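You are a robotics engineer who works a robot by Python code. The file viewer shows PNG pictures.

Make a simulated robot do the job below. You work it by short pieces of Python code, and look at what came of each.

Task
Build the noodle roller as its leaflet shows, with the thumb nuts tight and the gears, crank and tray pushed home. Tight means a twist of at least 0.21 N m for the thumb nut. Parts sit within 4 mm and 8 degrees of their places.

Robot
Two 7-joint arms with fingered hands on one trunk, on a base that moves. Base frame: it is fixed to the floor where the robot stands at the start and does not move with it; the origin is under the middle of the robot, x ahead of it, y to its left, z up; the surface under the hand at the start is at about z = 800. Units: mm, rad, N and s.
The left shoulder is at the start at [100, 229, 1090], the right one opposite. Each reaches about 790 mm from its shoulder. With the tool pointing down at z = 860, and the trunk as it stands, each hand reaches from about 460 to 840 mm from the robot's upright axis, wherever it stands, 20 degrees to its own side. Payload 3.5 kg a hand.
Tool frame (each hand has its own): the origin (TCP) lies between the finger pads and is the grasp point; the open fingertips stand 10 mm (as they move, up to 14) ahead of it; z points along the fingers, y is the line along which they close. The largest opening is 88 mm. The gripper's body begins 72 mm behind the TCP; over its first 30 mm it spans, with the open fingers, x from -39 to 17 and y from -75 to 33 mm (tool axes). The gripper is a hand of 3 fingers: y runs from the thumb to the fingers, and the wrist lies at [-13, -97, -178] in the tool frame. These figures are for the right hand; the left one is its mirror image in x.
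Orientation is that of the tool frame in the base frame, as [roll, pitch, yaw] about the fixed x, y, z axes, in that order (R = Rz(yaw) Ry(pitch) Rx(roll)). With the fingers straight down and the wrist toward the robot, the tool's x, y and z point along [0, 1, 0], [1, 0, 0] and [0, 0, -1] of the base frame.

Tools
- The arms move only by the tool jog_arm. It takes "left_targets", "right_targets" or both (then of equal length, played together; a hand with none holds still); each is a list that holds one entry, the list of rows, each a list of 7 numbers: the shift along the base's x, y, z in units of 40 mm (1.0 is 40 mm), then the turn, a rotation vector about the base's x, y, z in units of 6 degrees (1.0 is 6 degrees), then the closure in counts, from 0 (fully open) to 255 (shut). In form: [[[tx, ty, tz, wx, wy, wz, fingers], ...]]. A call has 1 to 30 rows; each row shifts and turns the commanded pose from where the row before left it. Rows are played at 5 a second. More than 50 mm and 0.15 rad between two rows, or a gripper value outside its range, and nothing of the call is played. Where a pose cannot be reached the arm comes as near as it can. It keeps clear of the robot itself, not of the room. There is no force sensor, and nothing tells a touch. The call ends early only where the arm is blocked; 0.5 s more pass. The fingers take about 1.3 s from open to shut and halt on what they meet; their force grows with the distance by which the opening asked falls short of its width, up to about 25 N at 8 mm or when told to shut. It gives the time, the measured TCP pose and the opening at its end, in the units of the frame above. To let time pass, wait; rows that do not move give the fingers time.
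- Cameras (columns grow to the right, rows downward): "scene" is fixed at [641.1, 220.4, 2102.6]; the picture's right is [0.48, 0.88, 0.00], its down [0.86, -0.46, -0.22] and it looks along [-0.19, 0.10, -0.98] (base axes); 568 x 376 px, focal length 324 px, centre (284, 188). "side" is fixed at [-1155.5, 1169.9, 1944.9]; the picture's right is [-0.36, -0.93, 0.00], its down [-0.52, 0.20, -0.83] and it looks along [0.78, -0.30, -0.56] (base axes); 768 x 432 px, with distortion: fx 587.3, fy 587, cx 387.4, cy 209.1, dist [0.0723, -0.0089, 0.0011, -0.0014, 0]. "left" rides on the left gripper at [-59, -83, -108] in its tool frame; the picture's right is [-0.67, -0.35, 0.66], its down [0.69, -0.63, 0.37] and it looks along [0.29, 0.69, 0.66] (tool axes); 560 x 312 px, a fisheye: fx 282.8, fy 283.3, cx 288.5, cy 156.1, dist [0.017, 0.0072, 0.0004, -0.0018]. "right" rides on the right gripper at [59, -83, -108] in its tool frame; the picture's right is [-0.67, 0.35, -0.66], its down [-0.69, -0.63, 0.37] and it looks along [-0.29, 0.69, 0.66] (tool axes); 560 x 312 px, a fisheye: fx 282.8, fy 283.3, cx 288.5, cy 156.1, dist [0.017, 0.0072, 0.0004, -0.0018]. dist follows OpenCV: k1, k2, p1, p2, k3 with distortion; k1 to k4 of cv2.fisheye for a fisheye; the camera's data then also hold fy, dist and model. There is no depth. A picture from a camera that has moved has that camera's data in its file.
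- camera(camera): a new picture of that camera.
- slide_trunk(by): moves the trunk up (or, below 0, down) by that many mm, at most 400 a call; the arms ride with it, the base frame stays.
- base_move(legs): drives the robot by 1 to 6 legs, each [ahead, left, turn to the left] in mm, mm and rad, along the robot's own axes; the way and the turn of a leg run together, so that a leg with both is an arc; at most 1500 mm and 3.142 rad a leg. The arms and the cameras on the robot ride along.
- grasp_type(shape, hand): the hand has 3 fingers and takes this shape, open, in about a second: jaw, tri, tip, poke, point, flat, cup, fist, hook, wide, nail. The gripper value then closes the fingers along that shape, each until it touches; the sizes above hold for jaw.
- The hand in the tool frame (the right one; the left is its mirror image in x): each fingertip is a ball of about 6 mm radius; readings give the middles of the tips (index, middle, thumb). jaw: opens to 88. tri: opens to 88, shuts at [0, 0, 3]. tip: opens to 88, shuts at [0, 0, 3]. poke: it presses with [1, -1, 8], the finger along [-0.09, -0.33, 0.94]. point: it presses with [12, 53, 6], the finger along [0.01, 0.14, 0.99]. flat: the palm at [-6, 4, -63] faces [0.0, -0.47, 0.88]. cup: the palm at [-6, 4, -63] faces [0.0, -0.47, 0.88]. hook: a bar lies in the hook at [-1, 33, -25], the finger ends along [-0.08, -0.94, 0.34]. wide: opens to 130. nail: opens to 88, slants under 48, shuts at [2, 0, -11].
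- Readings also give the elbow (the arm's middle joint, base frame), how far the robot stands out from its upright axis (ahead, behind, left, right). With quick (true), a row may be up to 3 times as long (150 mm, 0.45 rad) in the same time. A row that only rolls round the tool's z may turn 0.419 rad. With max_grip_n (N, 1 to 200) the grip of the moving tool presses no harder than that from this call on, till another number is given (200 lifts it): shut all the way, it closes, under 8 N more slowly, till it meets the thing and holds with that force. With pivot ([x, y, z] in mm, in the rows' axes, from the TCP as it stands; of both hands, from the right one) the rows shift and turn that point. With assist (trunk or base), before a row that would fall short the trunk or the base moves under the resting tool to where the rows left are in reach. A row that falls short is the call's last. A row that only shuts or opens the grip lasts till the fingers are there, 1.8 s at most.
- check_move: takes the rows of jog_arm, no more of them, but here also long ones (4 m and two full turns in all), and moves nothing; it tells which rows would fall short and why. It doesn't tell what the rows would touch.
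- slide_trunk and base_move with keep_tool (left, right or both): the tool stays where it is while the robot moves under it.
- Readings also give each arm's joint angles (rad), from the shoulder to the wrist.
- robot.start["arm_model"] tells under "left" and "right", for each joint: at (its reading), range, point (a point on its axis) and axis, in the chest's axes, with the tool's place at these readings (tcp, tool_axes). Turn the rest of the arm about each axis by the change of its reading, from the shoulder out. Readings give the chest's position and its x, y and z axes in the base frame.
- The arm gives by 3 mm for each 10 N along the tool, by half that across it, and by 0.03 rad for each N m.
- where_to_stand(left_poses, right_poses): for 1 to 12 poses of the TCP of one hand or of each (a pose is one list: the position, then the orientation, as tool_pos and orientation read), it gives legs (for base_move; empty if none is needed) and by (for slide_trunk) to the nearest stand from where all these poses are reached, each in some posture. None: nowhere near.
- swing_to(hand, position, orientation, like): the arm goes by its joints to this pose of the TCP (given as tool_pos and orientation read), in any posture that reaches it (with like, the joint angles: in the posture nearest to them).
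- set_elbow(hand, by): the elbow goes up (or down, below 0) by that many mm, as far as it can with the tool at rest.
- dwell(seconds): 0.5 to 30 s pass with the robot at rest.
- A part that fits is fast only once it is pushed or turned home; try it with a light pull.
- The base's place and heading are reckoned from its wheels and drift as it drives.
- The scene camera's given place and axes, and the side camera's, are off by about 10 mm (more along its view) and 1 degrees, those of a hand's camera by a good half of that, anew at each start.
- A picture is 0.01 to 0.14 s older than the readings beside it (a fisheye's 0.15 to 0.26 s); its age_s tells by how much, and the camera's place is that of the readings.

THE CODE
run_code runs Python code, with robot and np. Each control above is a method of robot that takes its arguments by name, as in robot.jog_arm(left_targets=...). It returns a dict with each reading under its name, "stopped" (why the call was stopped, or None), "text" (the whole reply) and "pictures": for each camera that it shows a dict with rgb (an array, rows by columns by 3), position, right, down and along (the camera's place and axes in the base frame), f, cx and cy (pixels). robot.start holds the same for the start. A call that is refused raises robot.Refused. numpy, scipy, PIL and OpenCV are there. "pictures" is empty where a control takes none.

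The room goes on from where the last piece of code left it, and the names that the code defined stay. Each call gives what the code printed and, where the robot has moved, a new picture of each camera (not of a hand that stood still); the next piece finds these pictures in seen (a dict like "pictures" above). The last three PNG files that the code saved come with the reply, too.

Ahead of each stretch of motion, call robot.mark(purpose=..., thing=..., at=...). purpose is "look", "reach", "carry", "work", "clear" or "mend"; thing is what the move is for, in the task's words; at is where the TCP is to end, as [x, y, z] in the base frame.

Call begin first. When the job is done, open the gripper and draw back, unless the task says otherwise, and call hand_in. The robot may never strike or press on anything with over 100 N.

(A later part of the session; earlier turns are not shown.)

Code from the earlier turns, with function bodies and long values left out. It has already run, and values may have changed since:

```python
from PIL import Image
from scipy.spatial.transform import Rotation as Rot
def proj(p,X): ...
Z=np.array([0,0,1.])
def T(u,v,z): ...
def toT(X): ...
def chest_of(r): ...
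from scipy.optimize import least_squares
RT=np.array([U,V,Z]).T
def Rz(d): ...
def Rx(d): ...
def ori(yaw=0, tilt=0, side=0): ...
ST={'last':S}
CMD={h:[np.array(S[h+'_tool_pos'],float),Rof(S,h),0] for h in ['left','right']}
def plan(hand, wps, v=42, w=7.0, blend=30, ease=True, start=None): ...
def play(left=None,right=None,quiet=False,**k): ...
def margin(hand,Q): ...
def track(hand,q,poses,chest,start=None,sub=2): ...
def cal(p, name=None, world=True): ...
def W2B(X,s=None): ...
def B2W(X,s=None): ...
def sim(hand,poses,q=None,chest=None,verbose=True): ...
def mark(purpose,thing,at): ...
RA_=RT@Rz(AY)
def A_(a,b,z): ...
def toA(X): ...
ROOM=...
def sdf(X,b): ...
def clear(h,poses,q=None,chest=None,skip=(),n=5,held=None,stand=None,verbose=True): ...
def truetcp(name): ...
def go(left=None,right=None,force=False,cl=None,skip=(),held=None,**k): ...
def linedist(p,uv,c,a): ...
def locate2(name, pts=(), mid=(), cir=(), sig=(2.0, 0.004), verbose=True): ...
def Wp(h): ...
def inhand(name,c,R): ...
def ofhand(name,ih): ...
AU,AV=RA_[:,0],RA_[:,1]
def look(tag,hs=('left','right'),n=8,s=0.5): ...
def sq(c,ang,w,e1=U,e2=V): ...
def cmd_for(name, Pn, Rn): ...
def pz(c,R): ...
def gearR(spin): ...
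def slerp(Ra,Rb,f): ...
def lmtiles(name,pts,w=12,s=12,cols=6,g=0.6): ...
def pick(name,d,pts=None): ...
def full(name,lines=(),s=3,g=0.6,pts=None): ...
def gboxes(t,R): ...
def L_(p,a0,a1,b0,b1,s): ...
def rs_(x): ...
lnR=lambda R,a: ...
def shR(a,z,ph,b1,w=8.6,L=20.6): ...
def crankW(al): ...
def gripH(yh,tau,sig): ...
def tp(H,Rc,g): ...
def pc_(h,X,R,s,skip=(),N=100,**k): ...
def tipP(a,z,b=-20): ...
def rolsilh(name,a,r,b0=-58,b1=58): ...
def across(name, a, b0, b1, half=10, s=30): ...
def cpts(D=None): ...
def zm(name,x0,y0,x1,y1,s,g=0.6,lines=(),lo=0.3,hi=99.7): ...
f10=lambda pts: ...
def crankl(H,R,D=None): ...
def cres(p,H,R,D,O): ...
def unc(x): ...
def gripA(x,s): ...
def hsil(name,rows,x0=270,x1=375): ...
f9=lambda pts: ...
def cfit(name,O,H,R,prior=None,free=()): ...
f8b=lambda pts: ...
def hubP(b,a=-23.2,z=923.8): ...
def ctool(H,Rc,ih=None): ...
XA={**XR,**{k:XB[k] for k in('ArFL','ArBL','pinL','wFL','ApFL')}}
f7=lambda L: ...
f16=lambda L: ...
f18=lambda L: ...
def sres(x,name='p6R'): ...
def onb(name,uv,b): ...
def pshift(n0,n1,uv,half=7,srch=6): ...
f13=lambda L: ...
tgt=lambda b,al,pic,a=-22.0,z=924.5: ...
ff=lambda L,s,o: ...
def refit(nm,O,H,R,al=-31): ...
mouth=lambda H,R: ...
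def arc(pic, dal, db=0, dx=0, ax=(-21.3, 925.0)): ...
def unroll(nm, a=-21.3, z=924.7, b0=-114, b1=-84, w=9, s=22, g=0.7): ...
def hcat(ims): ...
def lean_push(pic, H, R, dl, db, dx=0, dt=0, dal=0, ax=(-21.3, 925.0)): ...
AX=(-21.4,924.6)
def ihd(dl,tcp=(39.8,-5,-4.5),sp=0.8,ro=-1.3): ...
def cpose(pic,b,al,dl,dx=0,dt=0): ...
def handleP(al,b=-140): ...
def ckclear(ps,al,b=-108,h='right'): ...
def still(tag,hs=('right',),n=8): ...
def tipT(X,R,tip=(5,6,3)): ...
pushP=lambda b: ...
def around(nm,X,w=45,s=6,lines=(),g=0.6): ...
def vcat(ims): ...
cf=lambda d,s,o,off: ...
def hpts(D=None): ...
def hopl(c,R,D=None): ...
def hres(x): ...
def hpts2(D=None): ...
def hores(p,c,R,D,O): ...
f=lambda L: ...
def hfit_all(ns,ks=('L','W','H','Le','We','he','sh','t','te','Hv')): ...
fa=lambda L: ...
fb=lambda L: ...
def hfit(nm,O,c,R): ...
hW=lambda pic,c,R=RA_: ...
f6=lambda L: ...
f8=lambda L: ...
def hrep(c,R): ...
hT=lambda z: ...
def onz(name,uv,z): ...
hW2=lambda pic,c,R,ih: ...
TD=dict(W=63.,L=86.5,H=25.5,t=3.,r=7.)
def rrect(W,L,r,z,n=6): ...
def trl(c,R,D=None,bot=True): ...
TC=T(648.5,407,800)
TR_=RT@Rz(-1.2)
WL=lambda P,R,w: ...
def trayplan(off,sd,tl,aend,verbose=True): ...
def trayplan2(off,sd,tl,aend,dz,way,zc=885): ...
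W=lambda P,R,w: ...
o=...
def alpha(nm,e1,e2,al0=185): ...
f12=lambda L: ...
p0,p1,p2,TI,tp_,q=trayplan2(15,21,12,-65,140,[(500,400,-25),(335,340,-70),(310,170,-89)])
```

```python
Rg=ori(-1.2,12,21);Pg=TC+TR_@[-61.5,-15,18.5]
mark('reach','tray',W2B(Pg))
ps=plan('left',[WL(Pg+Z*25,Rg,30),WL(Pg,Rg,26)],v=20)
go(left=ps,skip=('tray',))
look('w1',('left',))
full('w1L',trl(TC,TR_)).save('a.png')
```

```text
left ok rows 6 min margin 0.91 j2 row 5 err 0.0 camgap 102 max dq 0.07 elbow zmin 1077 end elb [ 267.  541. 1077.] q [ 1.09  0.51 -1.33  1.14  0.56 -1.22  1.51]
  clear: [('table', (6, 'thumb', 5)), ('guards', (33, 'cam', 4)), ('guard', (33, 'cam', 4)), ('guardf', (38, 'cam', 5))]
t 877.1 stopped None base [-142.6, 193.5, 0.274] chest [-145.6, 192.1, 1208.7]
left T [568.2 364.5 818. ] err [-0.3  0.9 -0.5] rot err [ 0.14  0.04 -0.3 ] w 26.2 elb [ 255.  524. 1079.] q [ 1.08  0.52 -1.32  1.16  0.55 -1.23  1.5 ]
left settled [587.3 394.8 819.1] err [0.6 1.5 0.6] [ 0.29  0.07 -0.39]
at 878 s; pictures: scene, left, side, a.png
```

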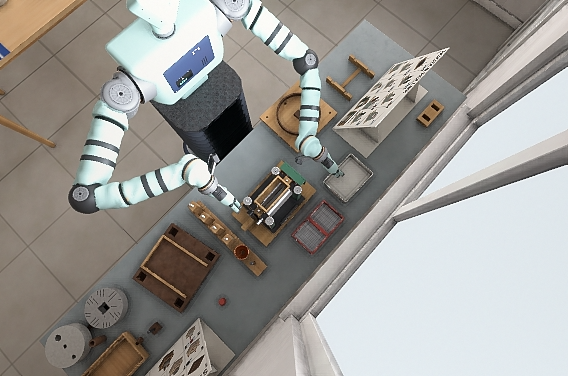

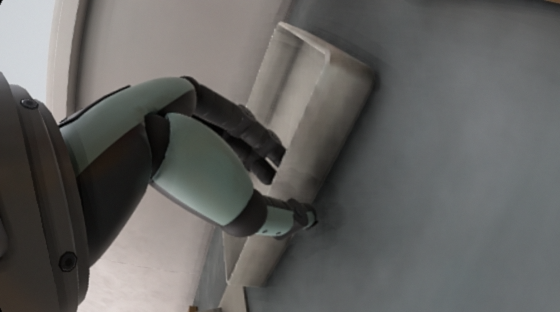

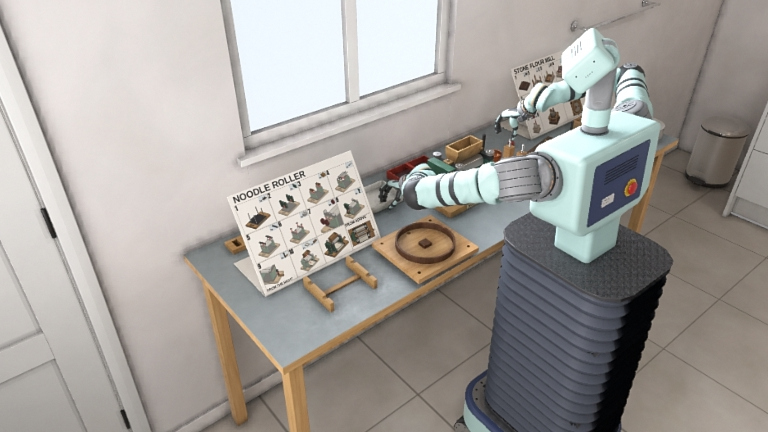

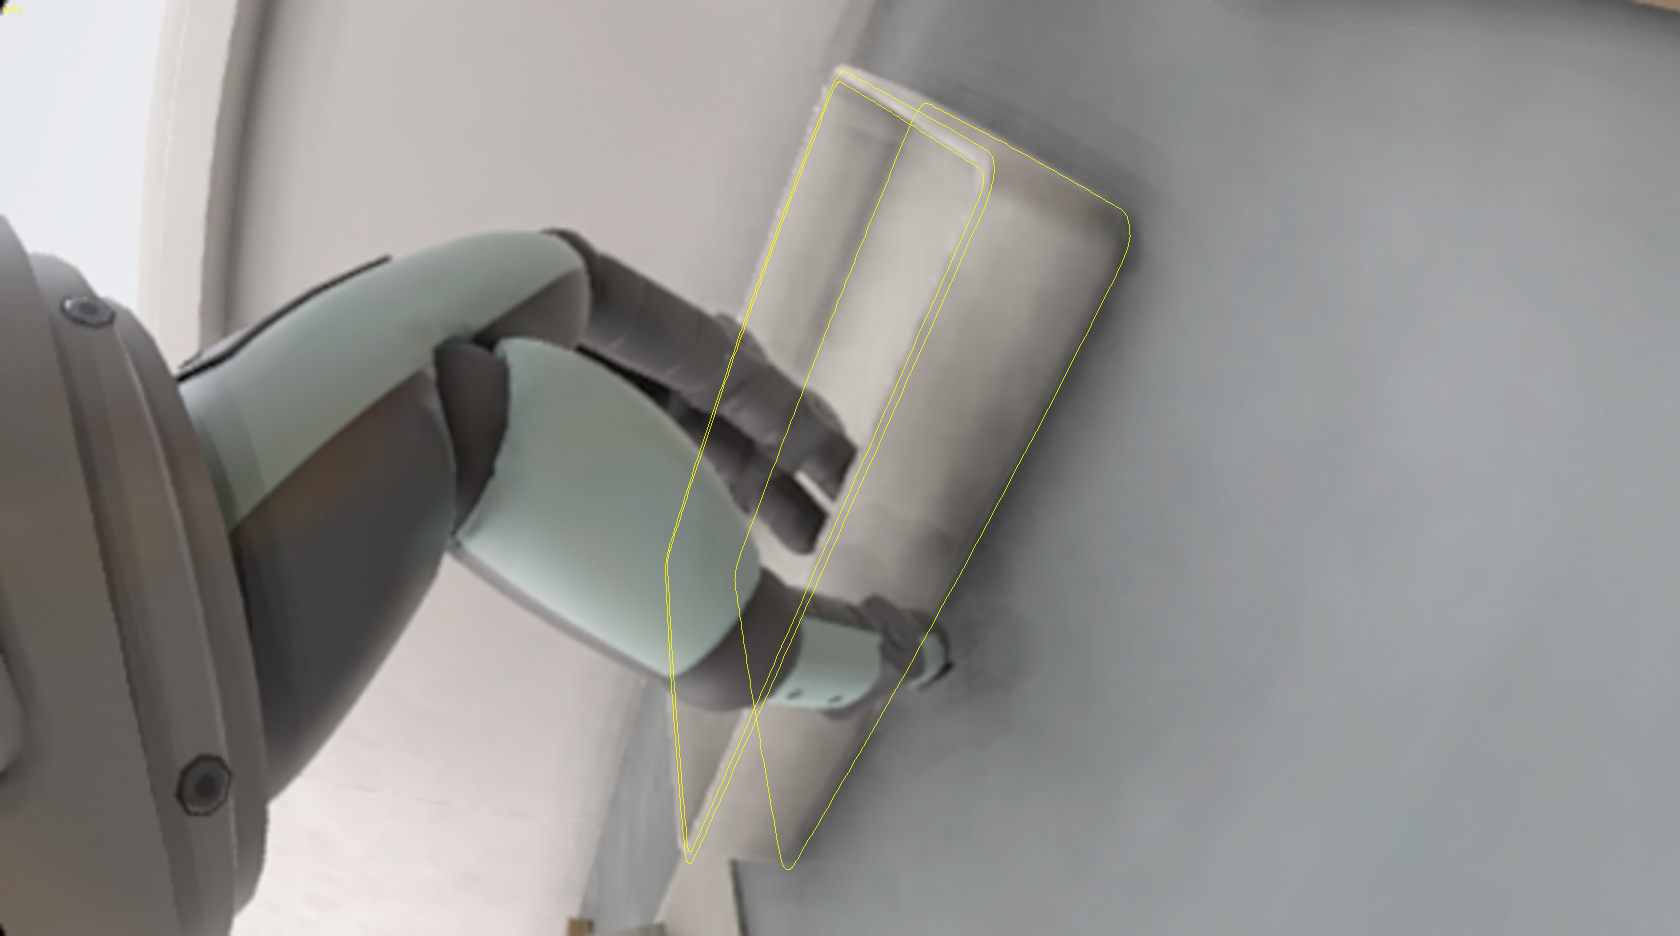

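```python
P,R,G=CMD['left']
play(left=[(P,R,255)])
mark('carry','tray',W2B(A_(-80,61.5,850.5)))
go(left=plan('left',[(P+Z*30,R,255)],v=14),skip=('tray',))
look('w2',('left',))
TI=inhand('w1L',TC,TR_)
full('w2L',trl(*ofhand('w2L',TI))).save('a.png')
```

```text
t 879.1 stopped None base [-142.6, 193.5, 0.274] chest [-145.4, 192.2, 1208.7]
left T [568.7 364.5 817.9] err [ 0.1  0.9 -0.6] rot err [ 0.14  0.04 -0.19] w 0.1 elb [ 255.  524. 1079.] q [ 1.08  0.52 -1.32  1.16  0.55 -1.23  1.5 ]
left ok rows 4 min margin 0.92 j2 row 0 err 0.0 camgap 102 max dq 0.03 elbow zmin 1079 end elb [ 270.  553. 1089.] q [ 1.11  0.56 -1.29  1.23  0.62 -1.31  1.49]
  clear: [('table', (14, 'thumb', 0)), ('guards', (33, 'cam', 0)), ('guard', (33, 'cam', 0)), ('guardf', (42, 'cam', 0))]
t 880.3 stopped None base [-142.6, 193.5, 0.274] chest [-145.3, 192.4, 1208.7]
left T [569.3 366.1 848.4] err [ 0.8  2.5 -0.1] rot err [ 0.15  0.2  -0.3 ] w 0.1 elb [ 255.  539. 1090.] q [ 1.1   0.57 -1.28  1.25  0.62 -1.31  1.48]
left settled [587.  395.5 849.6] err [0.4 2.2 1.1] [ 0.35  0.1  -0.42]
at 881 s; pictures: scene, left, side, a.png
```

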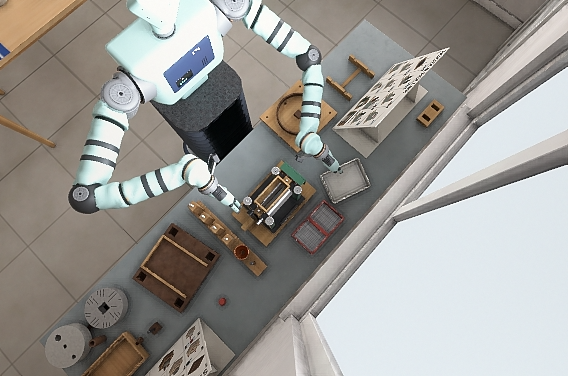

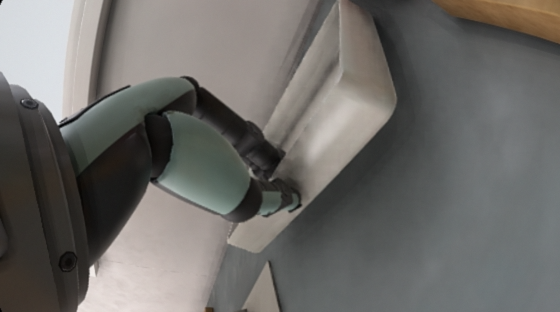

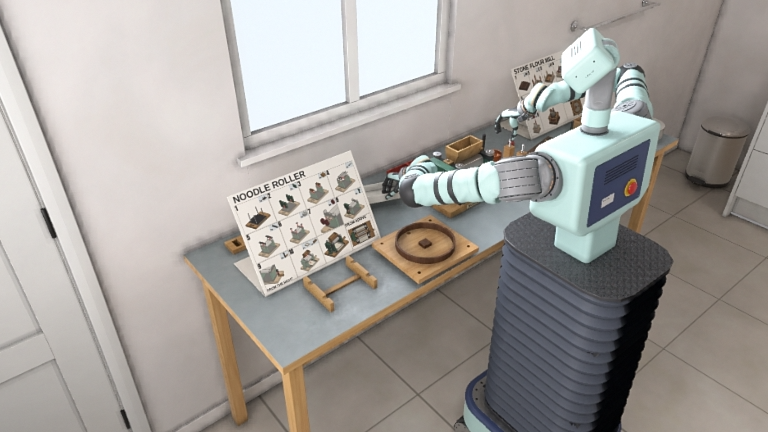

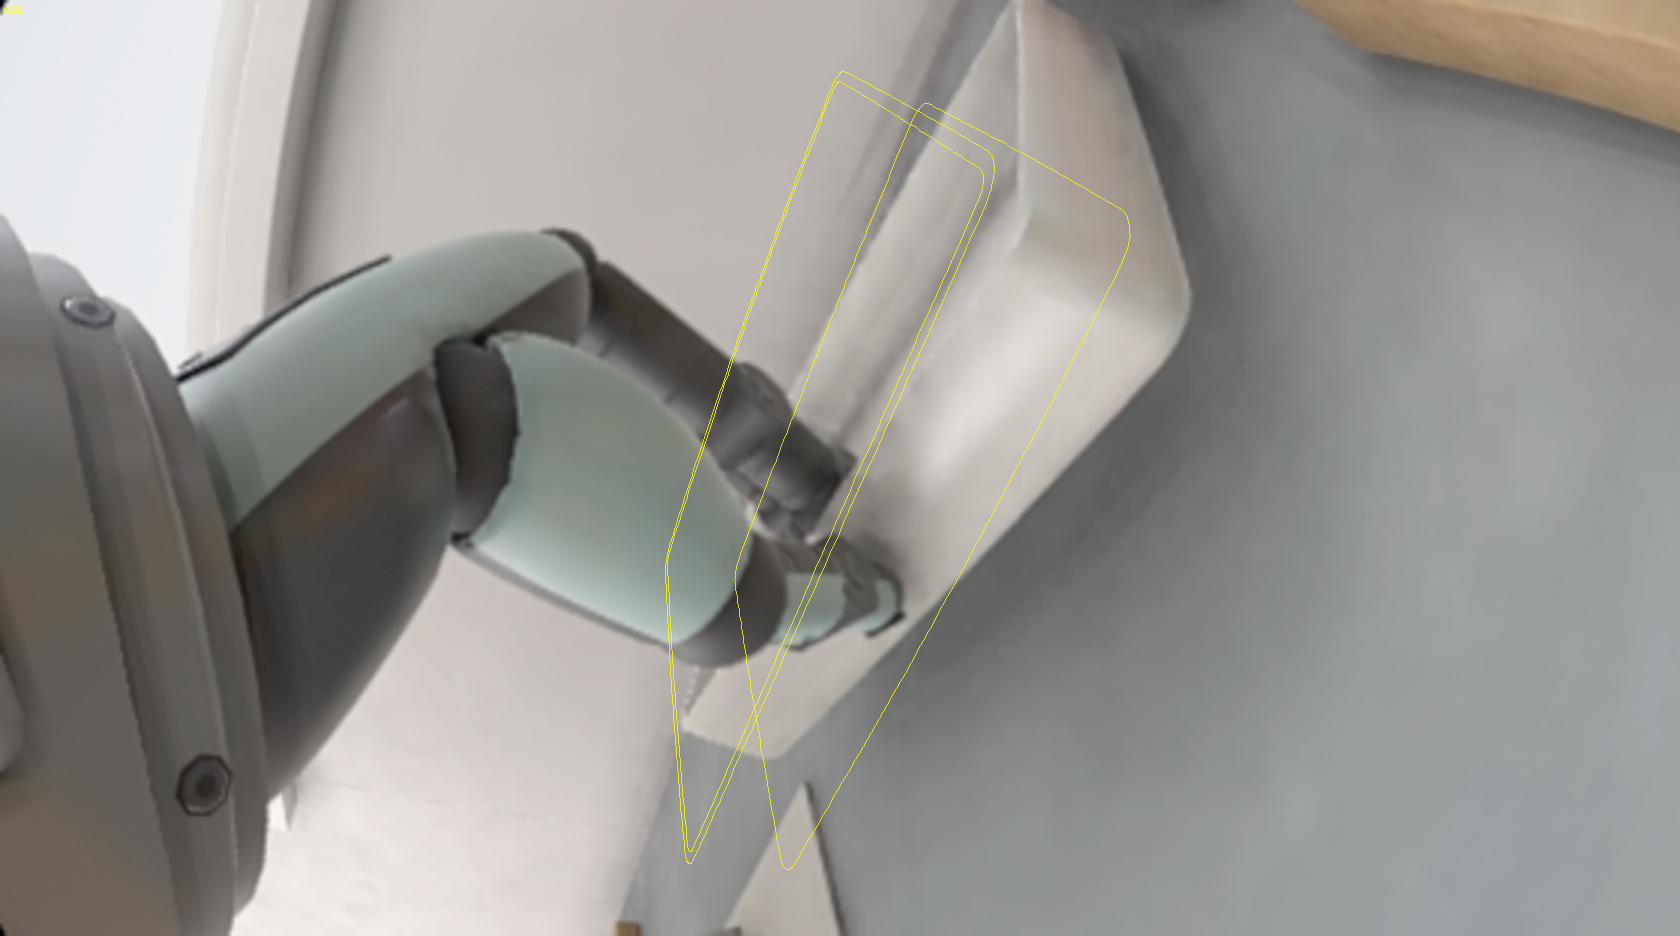

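```python
from scipy.optimize import least_squares
def tedge(k):
    W,L,H=TD['W'],TD['L'],TD['H']
    d={'nb':([-W,-L,0],[-W,L,0]),'nt':([-W,-L,H],[-W,L,H]),'rb':([-W,-L,0],[W,-L,0]),'rt':([-W,-L,H],[W,-L,H]),'ft':([W,-L,H],[W,L,H]),'fb':([W,-L,0],[W,L,0]),'lt':([-W,L,H],[W,L,H]),'lb':([-W,L,0],[W,L,0]),'lv':([-W+0.5,L-4.5,0],[-W+0.5,L-4.5,H])}
    return np.array(d[k],float)
def trfit(obs,c0,R0,prior=None):
    # obs: {pic:{edge:[(x,y)..] in 1x px}}
    def r_(x):
        c=c0+x[:3];R=Rot.from_rotvec(x[3:]/100).as_matrix()@R0;o=[]
        for nm,E in obs.items():
            p=cal(nm)
            for k,px in E.items():
                e=tedge(k)@R.T+c;L=proj(p,np.linspace(e[0]-0.1*(e[1]-e[0]),e[1]+0.1*(e[1]-e[0]),200))
                for a in px:
                    d=np.linalg.norm(L-a,axis=1);i=min(d.argmin(),198);t=L[i+1]-L[i];t/=np.linalg.norm(t);o.append(t[0]*(a[1]-L[i][1])-t[1]*(a[0]-L[i][0]))
        if prior: o+=list(prior(c,R))
        return np.array(o)
    s=least_squares(r_,np.zeros(6),diff_step=None,x_scale=1.0);x=s.x
    print('rms',np.sqrt(np.mean(s.fun**2)).round(2));return c0+x[:3],Rot.from_rotvec(x[3:]/100).as_matrix()@R0
t3=lambda L:[(np.array(a,float)+.5)/3-.5 for a in L]
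ob={'w2L':{'nb':t3([(790,748),(860,686),(1000,548),(1100,445)]),'nt':t3([(860,450),(940,350),(1000,268)]),'rb':t3([(1183,250),(1150,140),(1120,55)]),'rt':t3([(1027,200),(1022,100),(1020,15)]),'ft':t3([(1005,10),(940,120),(870,240),(800,375)]),'lv':t3([(690,733),(750,753)])}}
c0,R0=ofhand('w2L',TI)
c2,R2=trfit(ob,c0,R0)
eul=lambda R:Rot.from_matrix(R).as_euler('ZYX',degrees=True).round(1)
print(toT(c2).round(1),eul(RT.T@R2),'was',toT(c0).round(1),eul(RT.T@R0))
print('corners z',[(np.array([x,y,0])@R2.T+c2)[2].round(1) for x in(-63,63) for y in (-86.5,86.5)])
Pt,Rt=truetcp('w2L');print('tcp in tray',(R2.T@(Pt-c2)).round(1))
full('w2L',trl(c2,R2)).save('a.png')
```

```text
rms 1.45
[641.7 385.7 819.9] [-23.3  13.8  -1.6] was [648.3 407.7 830.5] [-1.2  0.   0.1]
corners z [np.float64(837.3), np.float64(832.6), np.float64(807.2), np.float64(802.5)]
tcp in tray [-59.6 -13.   15.5]
at 881 s; pictures: a.png
```

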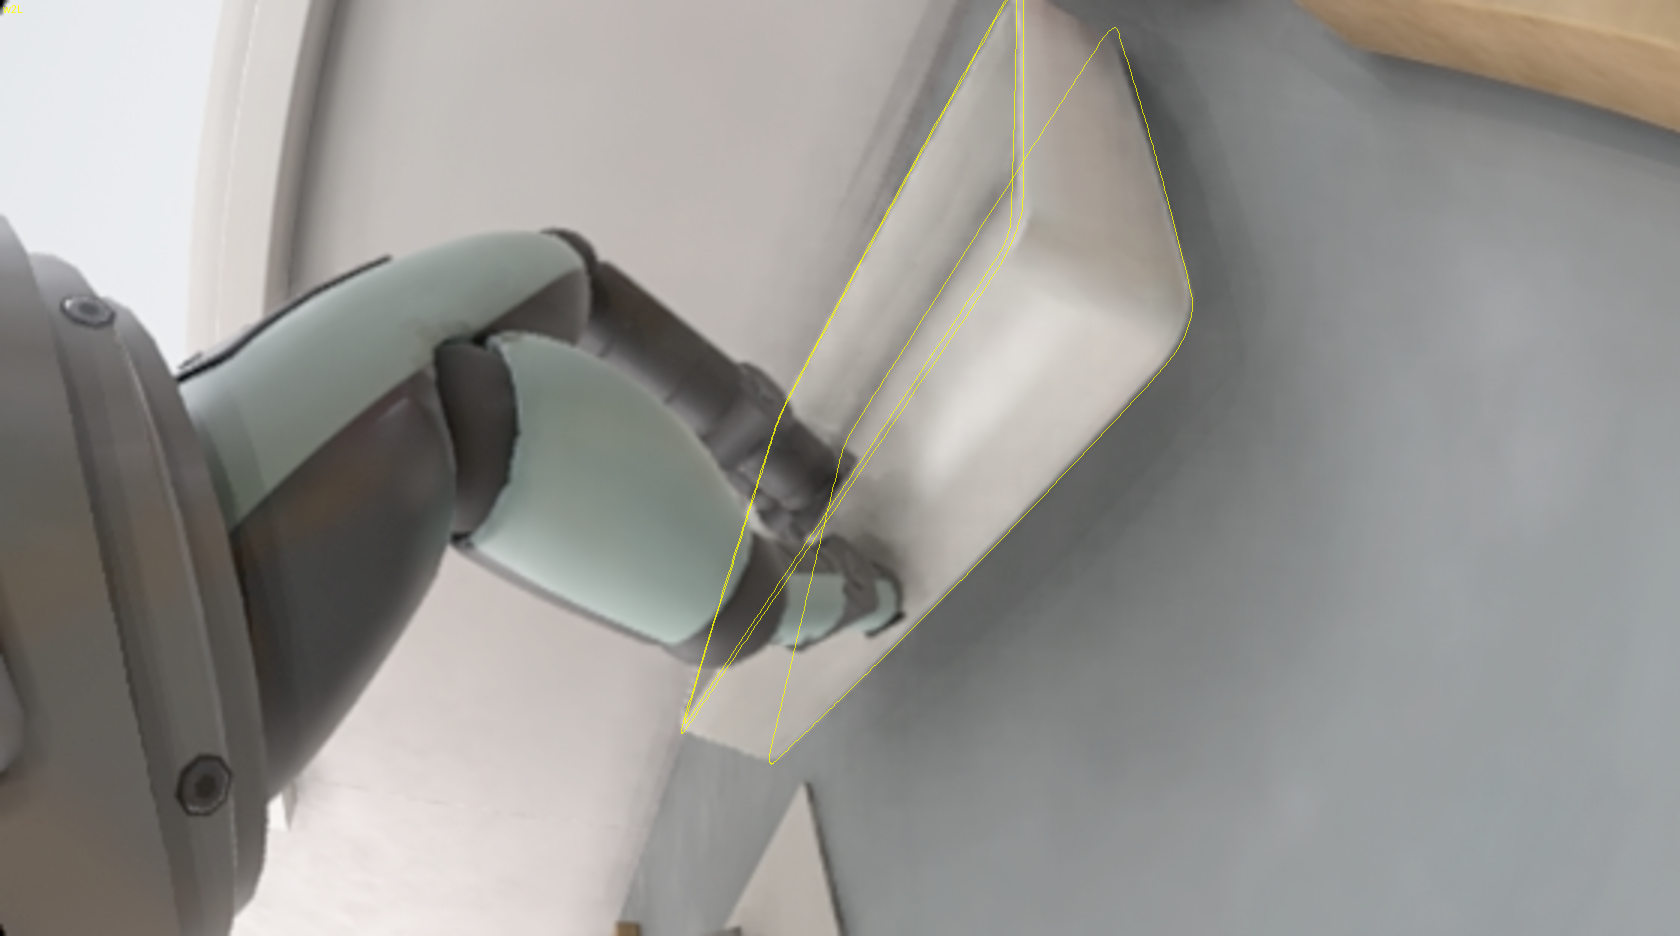

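```python
TI=inhand('w2L',c2,R2);print('normal in tool',TI[1][:,0].round(2),'long',TI[1][:,1].round(2),'up',TI[1][:,2].round(2))
def twf(ih): return lambda c,R,w=0:WL(c-R@ih[1].T@ih[0],R@ih[1].T,w)
def tpts(ih): return np.vstack(trl(np.zeros(3),np.eye(3)))@ih[1].T+ih[0]
def trplan(ih,way,aend=-65,zc=885,first=None):
    tw=twf(ih);Rf=RA_@Rz(-90)
    p1=plan('left',([tw(*first)] if first else [])+[tw(T(u,v,zc),RT@Rz(y)) for u,v,y in way]+[tw(A_(-170,0,845),Rf)],v=30,blend=45)
    p2=plan('left',[tw(A_(-150,0,834),Rf),tw(A_(aend,0,832),Rf)],v=15,start=p1[-1])
    _,q2=sim('left',p1);clear('left',p1[2:],skip=('tray',),held=tpts(ih),n=5);_,q3=sim('left',p2,q=q2);clear('left',p2,q=q2,skip=('tray',),n=5)
    return p1,p2
p1,p2=trplan(TI,[(500,400,-35),(335,340,-70),(310,170,-89)],first=(T(635,392,865),RT@Rz(-23)))
P,R,_=p2[-1];print(toA(B2W(P)).round(1))
```

```text
normal in tool [-0.42  0.86  0.28] long [0.86 0.28 0.43] up [ 0.3   0.42 -0.86]
left NOT OK rows 20 min margin 0.08 j4 row 12 err 0.0 camgap 102 max dq 0.15 elbow zmin 1066 end elb [ 241.  593. 1066.] q [ 0.99  0.66 -1.62  2.06 -0.09 -0.89  1.37]
  clear: [('frameL', (12, 'held', 12)), ('plate', (13, 'held', 17)), ('guard', (18, 'held', 11)), ('rod-5474', (19, 'held', 12)), ('wood', (20, 'held', 17))]
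left ok rows 9 min margin 0.48 j4 row 0 err 0.0 camgap 102 max dq 0.05 elbow zmin 1066 end elb [ 263.  574. 1089.] q [ 1.1   0.63 -1.59  1.71 -0.16 -0.52  1.38]
  clear: [('frameL', (1, 'fing', 8)), ('plate', (5, 'thumb', 8)), ('rod-5474', (10, 'fing', 8)), ('wood', (12, 'thumb', 8)), ('capL', (15, 'palm', 8))]
[-78.   59.6 847.5]
at 881 s; pictures: none, as the robot has not moved
```

```python
tw=twf(TI)
ps=plan('left',[tw(T(632,392,862),RT@Rz(-23.3))],v=14,w=4)
go(left=ps,skip=('tray',),held=tpts(TI))
look('w3',('left',))
full('w3L',trl(*ofhand('w3L',TI))).save('a.png')
```

```text
left ok rows 5 min margin 0.98 j2 row 0 err 0.1 camgap 102 max dq 0.07 elbow zmin 1080 end elb [ 248.  595. 1080.] q [ 1.01  0.68 -1.26  1.5   0.34 -1.37  1.73]
  clear: [('table', (10, 'held', 0)), ('sieve', (13, 'held', 0)), ('wood', (34, 'held', 0)), ('guard', (36, 'cam', 0))]
t 882.3 stopped None base [-142.6, 193.5, 0.274] chest [-145.4, 192.5, 1208.3]
left T [555.  375.3 878.4] err [0.7 0.8 0.9] rot err [-0.02  0.01 -0.28] w 0.1 elb [ 234.  582. 1084.] q [ 1.01  0.7  -1.27  1.51  0.35 -1.38  1.74]
left settled [572.8 405.  878.7] err [0.8 1.3 1.2] [ 0.06  0.08 -0.27]
at 883 s; pictures: scene, left, side, a.png
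```

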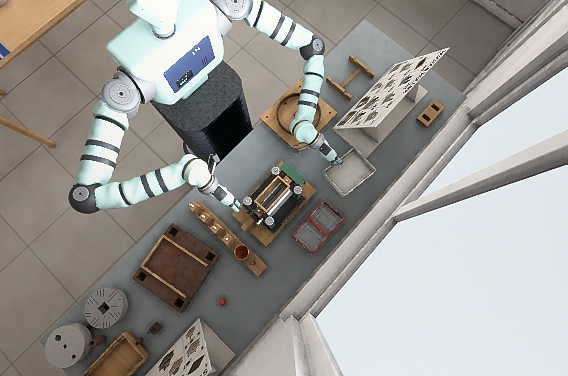

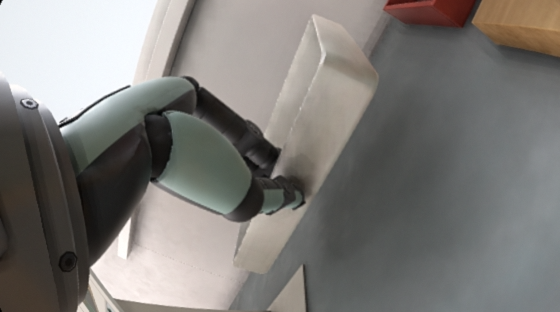

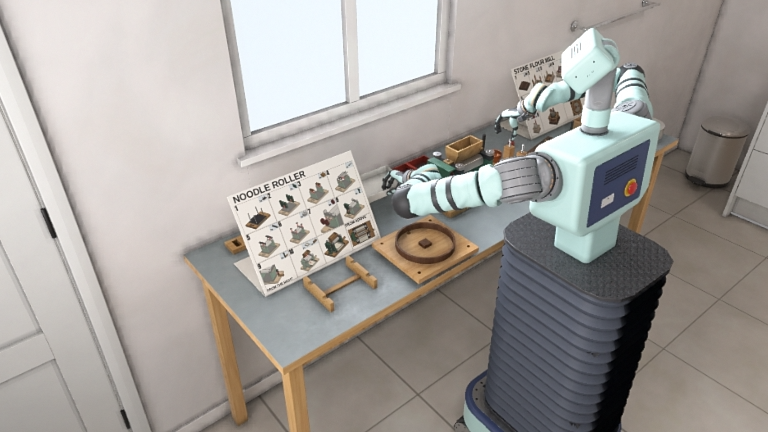

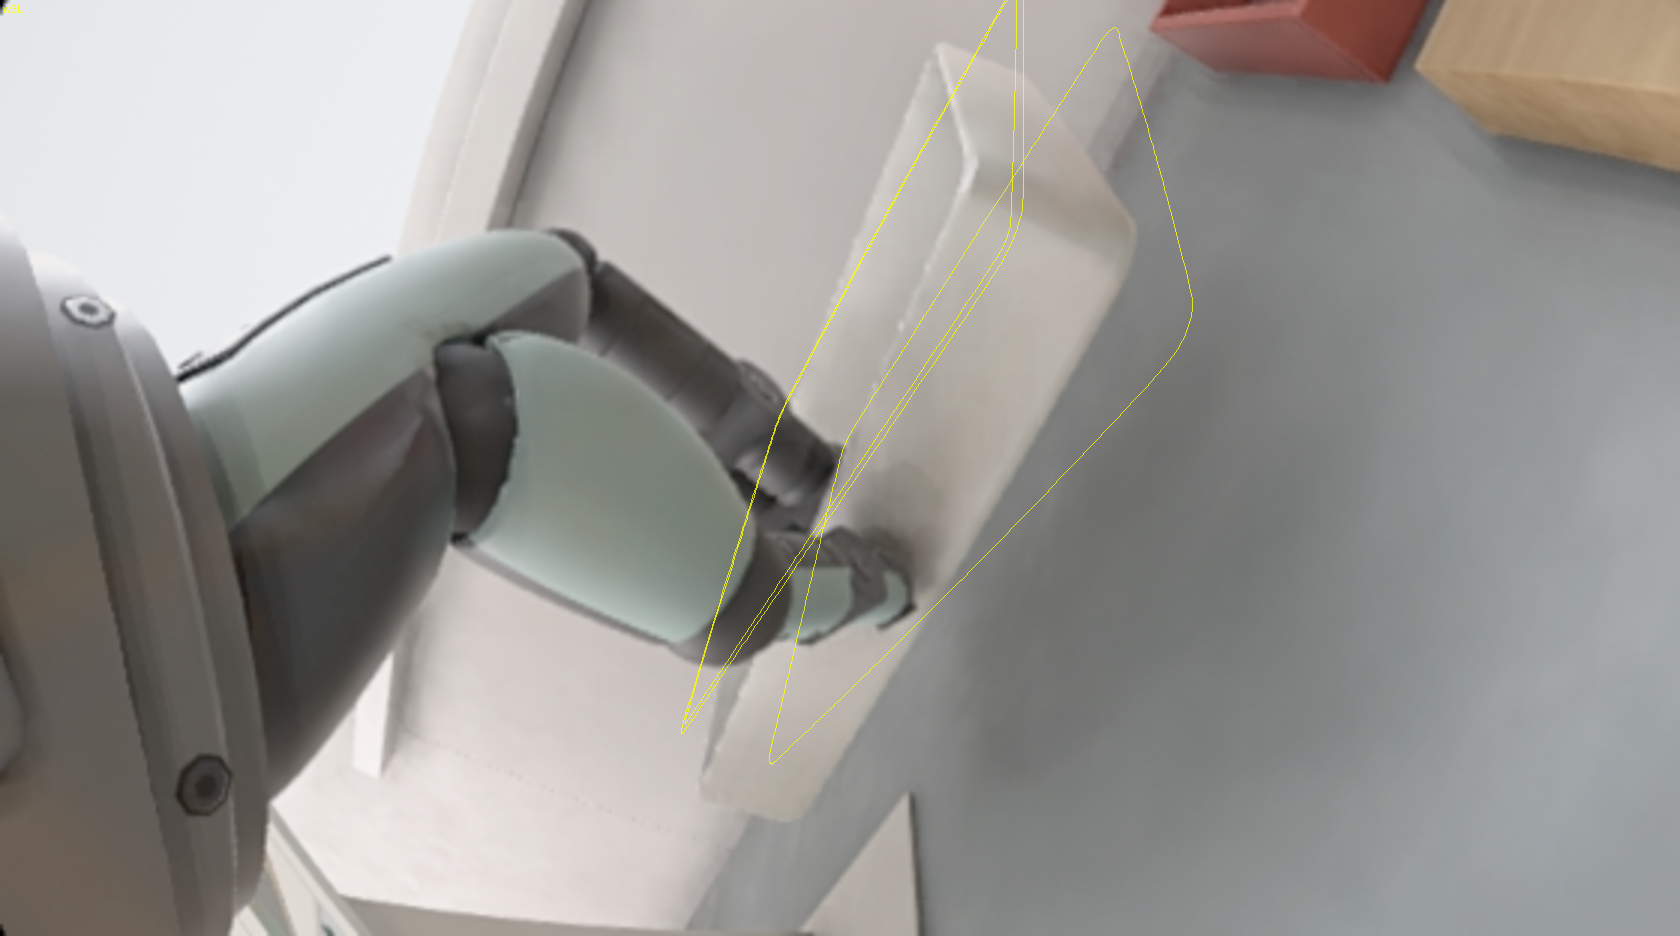

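```python
ob={'w3L':{'nb':t3([(810,800),(880,675),(960,558),(1050,400),(1115,295)]),'nt':t3([(712,770),(745,690),(855,440),(905,325),(958,205)]),'rb':t3([(1120,200),(1075,140),(1035,88)]),'rt':t3([(972,150),(955,100),(940,60)]),'ft':t3([(925,65),(880,180),(830,305),(795,390)]),'lv':t3([(715,802),(765,818)])}}
c3,R3=trfit(ob,*ofhand('w3L',TI))
print(toT(c3).round(1),eul(RT.T@R3))
print('corners z',[(np.array([x,y,0])@R3.T+c3)[2].round(1) for x in(-63,63) for y in (-86.5,86.5)])
Pt,Rt=truetcp('w3L');print('tcp in tray',(R3.T@(Pt-c3)).round(1))
TI3=inhand('w3L',c3,R3);print('normal in tool',TI3[1][:,0].round(2),'long',TI3[1][:,1].round(2),'up',TI3[1][:,2].round(2))
full('w3L',trl(c3,R3)).save('a.png')
```

```text
rms 0.73
[638.4 405.  863.5] [-11.3  -2.1  -4.6]
corners z [np.float64(868.1), np.float64(854.4), np.float64(872.7), np.float64(858.9)]
tcp in tray [-63.7 -14.2  16.4]
normal in tool [-0.22  0.92  0.33] long [0.9  0.06 0.43] up [ 0.38  0.39 -0.84]
at 883 s; pictures: a.png
```

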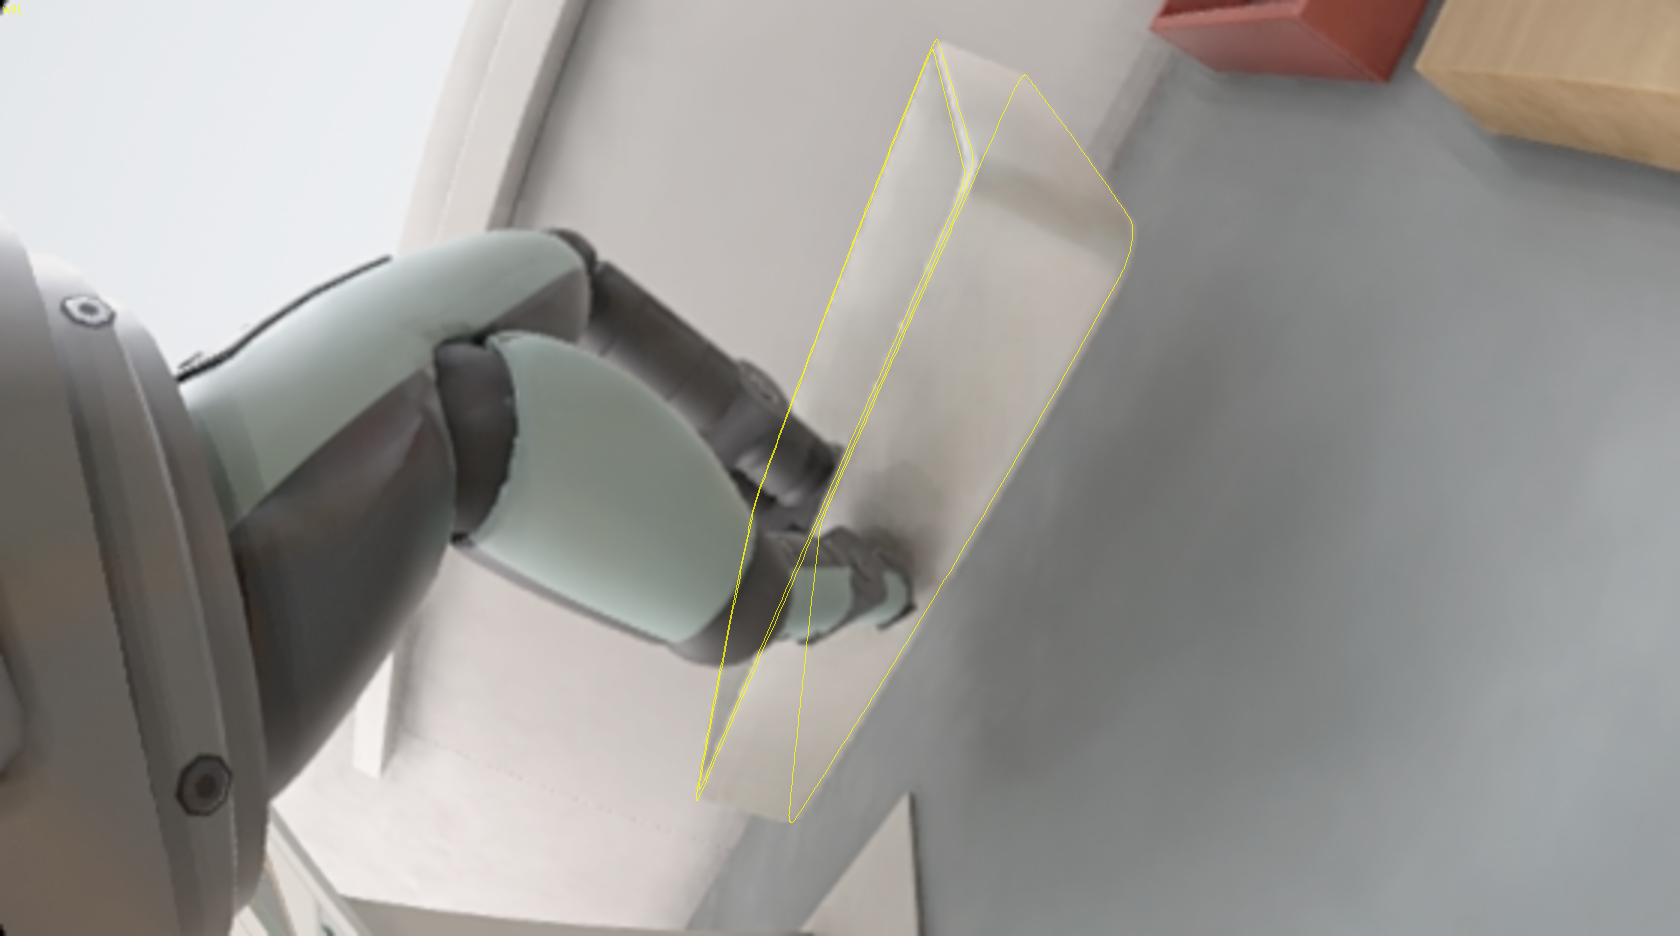

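```python
def fat(ih,yw=(-10,0,10),rl=(0,-6)):
    o=[];base_=np.vstack(trl(np.zeros(3),np.eye(3)));g=-ih[1].T@ih[0]
    for y in yw:
        for r in rl: o.append((((base_-g)@(Rz(y)@Rx(r)).T)+g)@ih[1].T+ih[0])
    return np.vstack(o)
tw=twf(TI3);Rf=RA_@Rz(-90)
for way,ae,ze in [([(500,400,-25),(335,340,-70),(310,170,-89)],-175,850),([(500,410,-20),(330,350,-55),(305,230,-80)],-180,855),([(490,410,-15),(325,350,-40),(305,220,-65)],-180,855)]:
    p1=plan('left',[tw(T(u,v,885),RT@Rz(y)) for u,v,y in way]+[tw(A_(ae,0,ze),Rf)],v=30,blend=45)
    print(way);sim('left',p1);clear('left',p1,skip=('tray',),held=tpts(TI3),n=5);clear('left',p1,skip=('tray',),held=fat(TI3),n=5)
```

```text
[(500, 400, -25), (335, 340, -70), (310, 170, -89)]
left ok rows 20 min margin 0.12 j4 row 11 err 0.0 camgap 102 max dq 0.15 elbow zmin 1082 end elb [ 257.  599. 1099.] q [ 1.11  0.72 -1.71  2.07 -0.19 -0.68  1.29]
  clear: [('frameL', (11, 'held', 14)), ('rod-5474', (18, 'held', 14)), ('guard', (18, 'held', 13)), ('plate', (19, 'held', 19)), ('leaflet', (23, 'held', 3))]
  clear: [('frameL', (3, 'held', 15)), ('guard', (5, 'held', 13)), ('plate', (8, 'held', 19)), ('rod-5474', (11, 'held', 15)), ('gearR', (13, 'held', 14))]
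[(500, 410, -20), (330, 350, -55), (305, 230, -80)]
left NOT OK rows 19 min margin 0.02 j4 row 10 err 0.1 camgap 102 max dq 0.14 elbow zmin 1081 end elb [ 259.  598. 1104.] q [ 1.13  0.72 -1.73  2.1  -0.18 -0.72  1.31]
  clear: [('leaflet', (17, 'held', 3)), ('frameL', (19, 'held', 13)), ('guard', (22, 'held', 12)), ('plate', (25, 'held', 18)), ('rod-5474', (27, 'held', 13))]
  clear: [('frameL', (8, 'held', 14)), ('leaflet', (13, 'held', 3)), ('plate', (13, 'held', 18)), ('rod-5474', (15, 'held', 14)), ('guard', (17, 'held', 13))]
[(490, 410, -15), (325, 350, -40), (305, 220, -65)]
left NOT OK rows 19 min margin -0.02 j4 row 11 err 0.0 camgap 102 max dq 0.19 elbow zmin 1066 end elb [ 270.  589. 1119.] q [ 1.2   0.71 -1.8   2.09 -0.23 -0.75  1.44]
  clear: [('frameL', (16, 'held', 14)), ('leaflet', (20, 'held', 3)), ('rod-5474', (23, 'held', 14)), ('guard', (25, 'held', 13)), ('plate', (25, 'held', 18))]
  clear: [('frameL', (8, 'held', 15)), ('plate', (13, 'held', 18)), ('leaflet', (16, 'held', 3)), ('rod-5474', (17, 'held', 15)), ('ring', (18, 'held', 12))]
at 883 s; pictures: none, as the robot has not moved
```

```python
import time
FP=fat(TI3)[::3]
keys=[k for k in ROOM if k not in('tray',)]
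def evalp(x,ae=-178,ze=855,ret=False):
    w=x.reshape(-1,4)
    ps=plan('left',[tw(T(u,v,z),RT@Rz(y)) for u,v,z,y in w]+[tw(A_(ae,0,ze),Rf)],v=30,blend=45)
    if ret: return ps
    X=B2W(np.vstack([FP@R.T+P for P,R,_ in ps[1:]]))
    d=min(sdf(X,ROOM[k]).min() for k in NEAR)
    tr=track('left',ST['last']['left_joint angles'],ps,chest_of(ST['last']));M,J=margin('left',np.array([t[0] for t in tr]))
    return d,M.min(),len(ps)
x0=np.array([(500,400,885,-25),(335,340,885,-70),(310,170,885,-89)],float).ravel()
ps=evalp(x0,ret=True);X=B2W(np.vstack([FP@R.T+P for P,R,_ in ps[1:]]))
NEAR=[k for k in keys if sdf(X,ROOM[k]).min()<45];print(NEAR)
t0=time.time();print(evalp(x0),time.time()-t0)
sc=lambda e:min(e[0],(e[1]-0.02)*130)-0.15*e[2]
rng=np.random.default_rng(0);bx=x0;be=evalp(x0)
while time.time()-t0<50:
    x=bx+rng.normal(size=12)*np.tile([8,10,5,5],3)*(rng.random(12)<0.4);e=evalp(x)
    if sc(e)>sc(be): bx,be=x,e
print(bx.reshape(-1,4).round(0),be)
```

```text
['leaflet', 'table', 'mill', 'wood', 'frameL', 'rod-54-74', 'rod-5474', 'frameR', 'ring', 'rollF', 'rollF2', 'capL', 'nutFL', 'gearR', 'tips', 'guardf', 'guards', 'guard', 'guardl', 'plate']
(np.float64(3.2901333785333056), np.float64(0.11524851317869755), 20) 0.09559941291809082
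[[506. 394. 880. -41.]
 [324. 316. 892. -77.]
 [286. 136. 888. -98.]] (np.float64(12.96502210779252), np.float64(0.1271905062358174), 18)
at 883 s; pictures: none, as the robot has not moved
```

```python
x=np.array([(506,394,880,-41),(324,316,890,-77),(288,140,882,-95)],float).ravel();print(evalp(x))
ps=evalp(x,ret=True)
mark('carry','tray',W2B(A_(-80,61.5,848)))
go(left=ps,skip=('tray',),held=tpts(TI3),cl=12)
look('w4',('left','right'))
vcat([full('w4L',trl(*ofhand('w4L',TI3)),s=2),full('w4R',trl(*ofhand('w4L',TI3)),s=2,pts=XA)]).save('a.png')
```

```text
(np.float64(10.875133146655457), np.float64(0.13163948222907385), 18)
left ok rows 18 min margin 0.13 j4 row 10 err 0.0 camgap 102 max dq 0.16 elbow zmin 1086 end elb [ 255.  601. 1099.] q [ 1.1   0.73 -1.69  2.09 -0.16 -0.7   1.26]
  clear: [('guard', (20, 'held', 10)), ('frameL', (22, 'held', 11)), ('ring', (23, 'held', 4)), ('plate', (24, 'held', 17))]
t 886.9 stopped None base [-142.6, 193.5, 0.274] chest [-145.2, 192.4, 1209.6]
left T [275.7 167.9 873.3] err [ 0.3 -0.1  1.9] rot err [-0.02 -0.38 -0.08] w 0.1 elb [ 243.  584. 1100.] q [ 1.1   0.73 -1.69  2.1  -0.16 -0.71  1.25]
left settled [300.6 188.6 872.3] err [0.3 0.7 0.9] [-0.24 -0.33  0.04]
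at 887 s; pictures: scene, left, side, a.png
```

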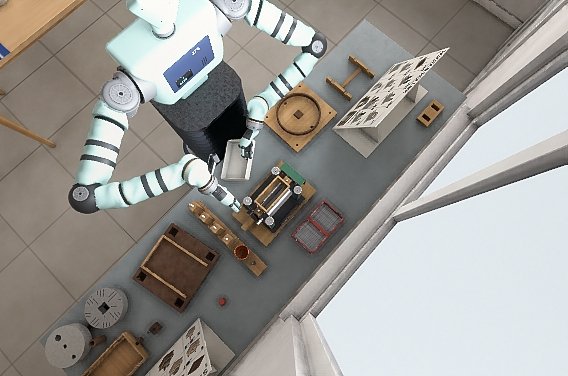

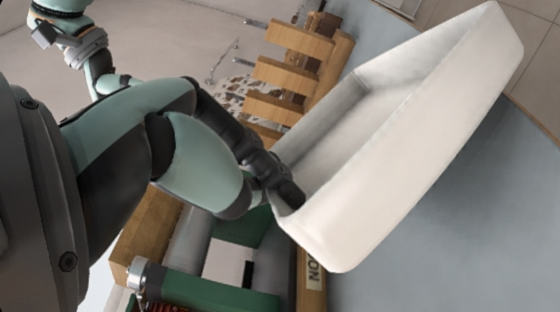

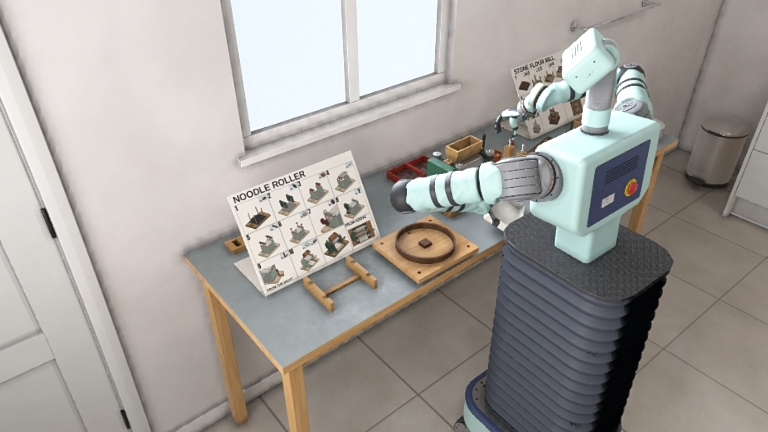

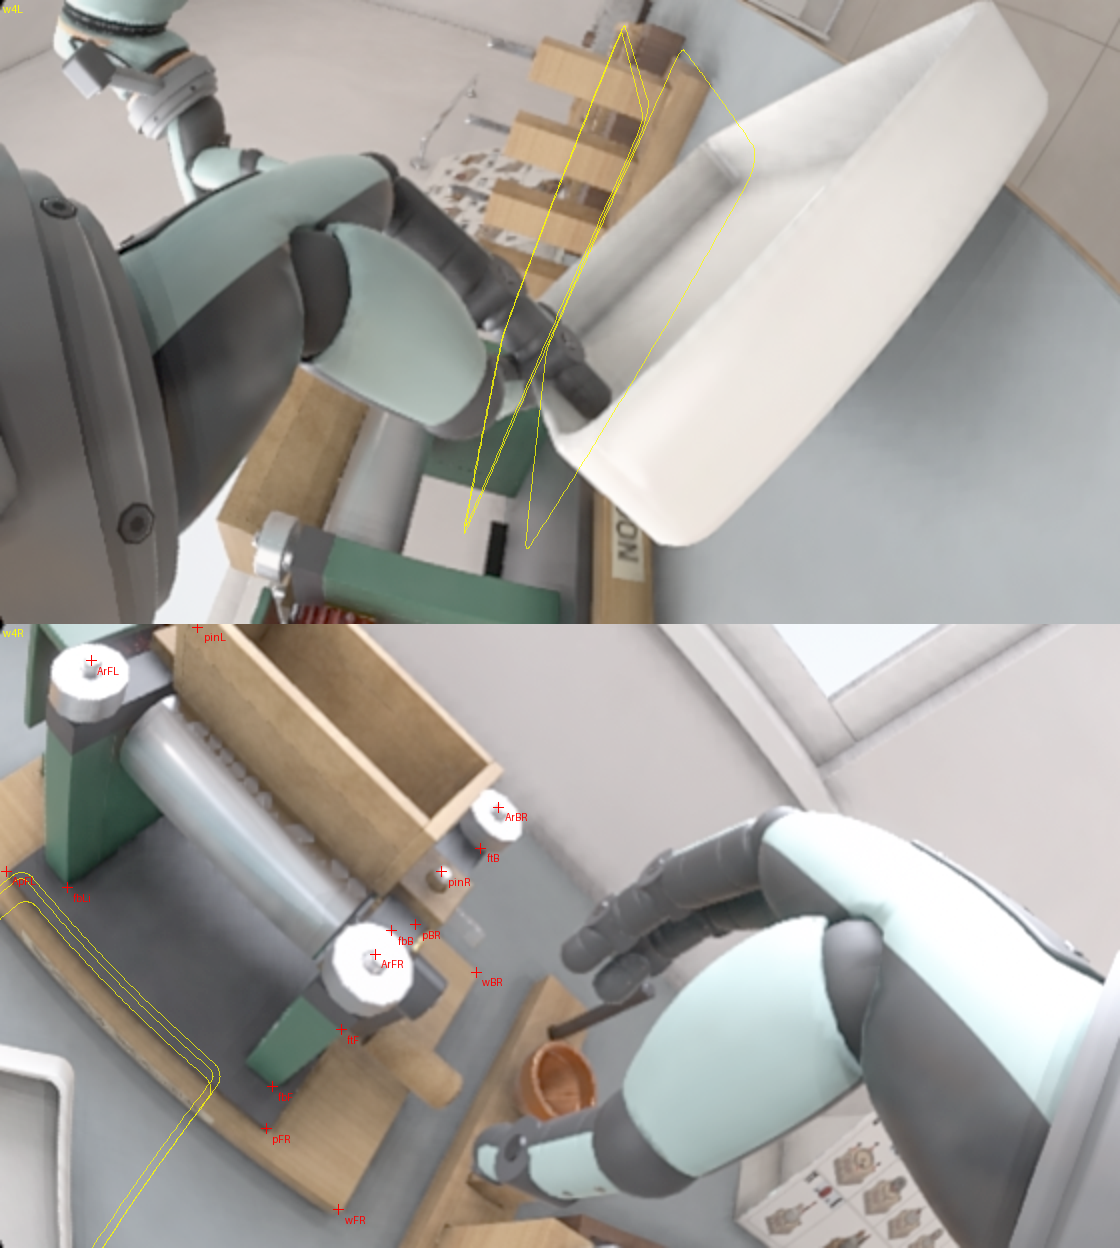

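```python
full('w4L').save('a.png')
a=seen['scene']['rgb'];b=seen['side']['rgb']
hcat([Image.fromarray(a[115:205,200:300]).resize((900,810),Image.BICUBIC),Image.fromarray(b[170:251,460:550]).resize((900,810),Image.BICUBIC)]).save('b.png')
print(ST['last']['text'])
```

```text
time_s: 887.4
left_tool_pos: [207.5, 247.9, 872.8]
left_orientation: [2.704, -0.393, 0.542]
left_width: 0.1
left_shape: jaw
left_fingertips: [[-2.9, -13.2, -3.3], [4.2, 6.1, 3.9], [13.1, 6.7, -4.3]]
left_joint angles: [1.096, 0.73, -1.691, 2.101, -0.168, -0.703, 1.253]
left_elbow: [42.8, 630.3, 1099.3]
right_tool_pos: [371.0, 108.5, 1023.9]
right_orientation: [3.054, -0.004, 1.861]
right_width: 51.7
right_shape: jaw
right_fingertips: [[4.7, 29.8, 4.5], [-9.7, 31.4, 3.1], [-0.8, -32.3, 3.1]]
right_joint angles: [1.227, 1.34, -1.182, 2.251, 1.223, -1.426, 1.765]
right_elbow: [203.4, -214.1, 1232.0]
trunk travel left (down, up): [-285.0, 169.0]
robot x, y, heading: [-142.6, 193.5, 0.274]
stands out: [527.0, 254.0, 441.0, 552.0]
chest position: [-145.1, 192.3, 1209.5]
chest axes: [[0.9599, 0.2687, -0.0798], [-0.2695, 0.963, 0.0006], [0.077, 0.021, 0.9968]]
at 887 s; pictures: a.png, b.png
```

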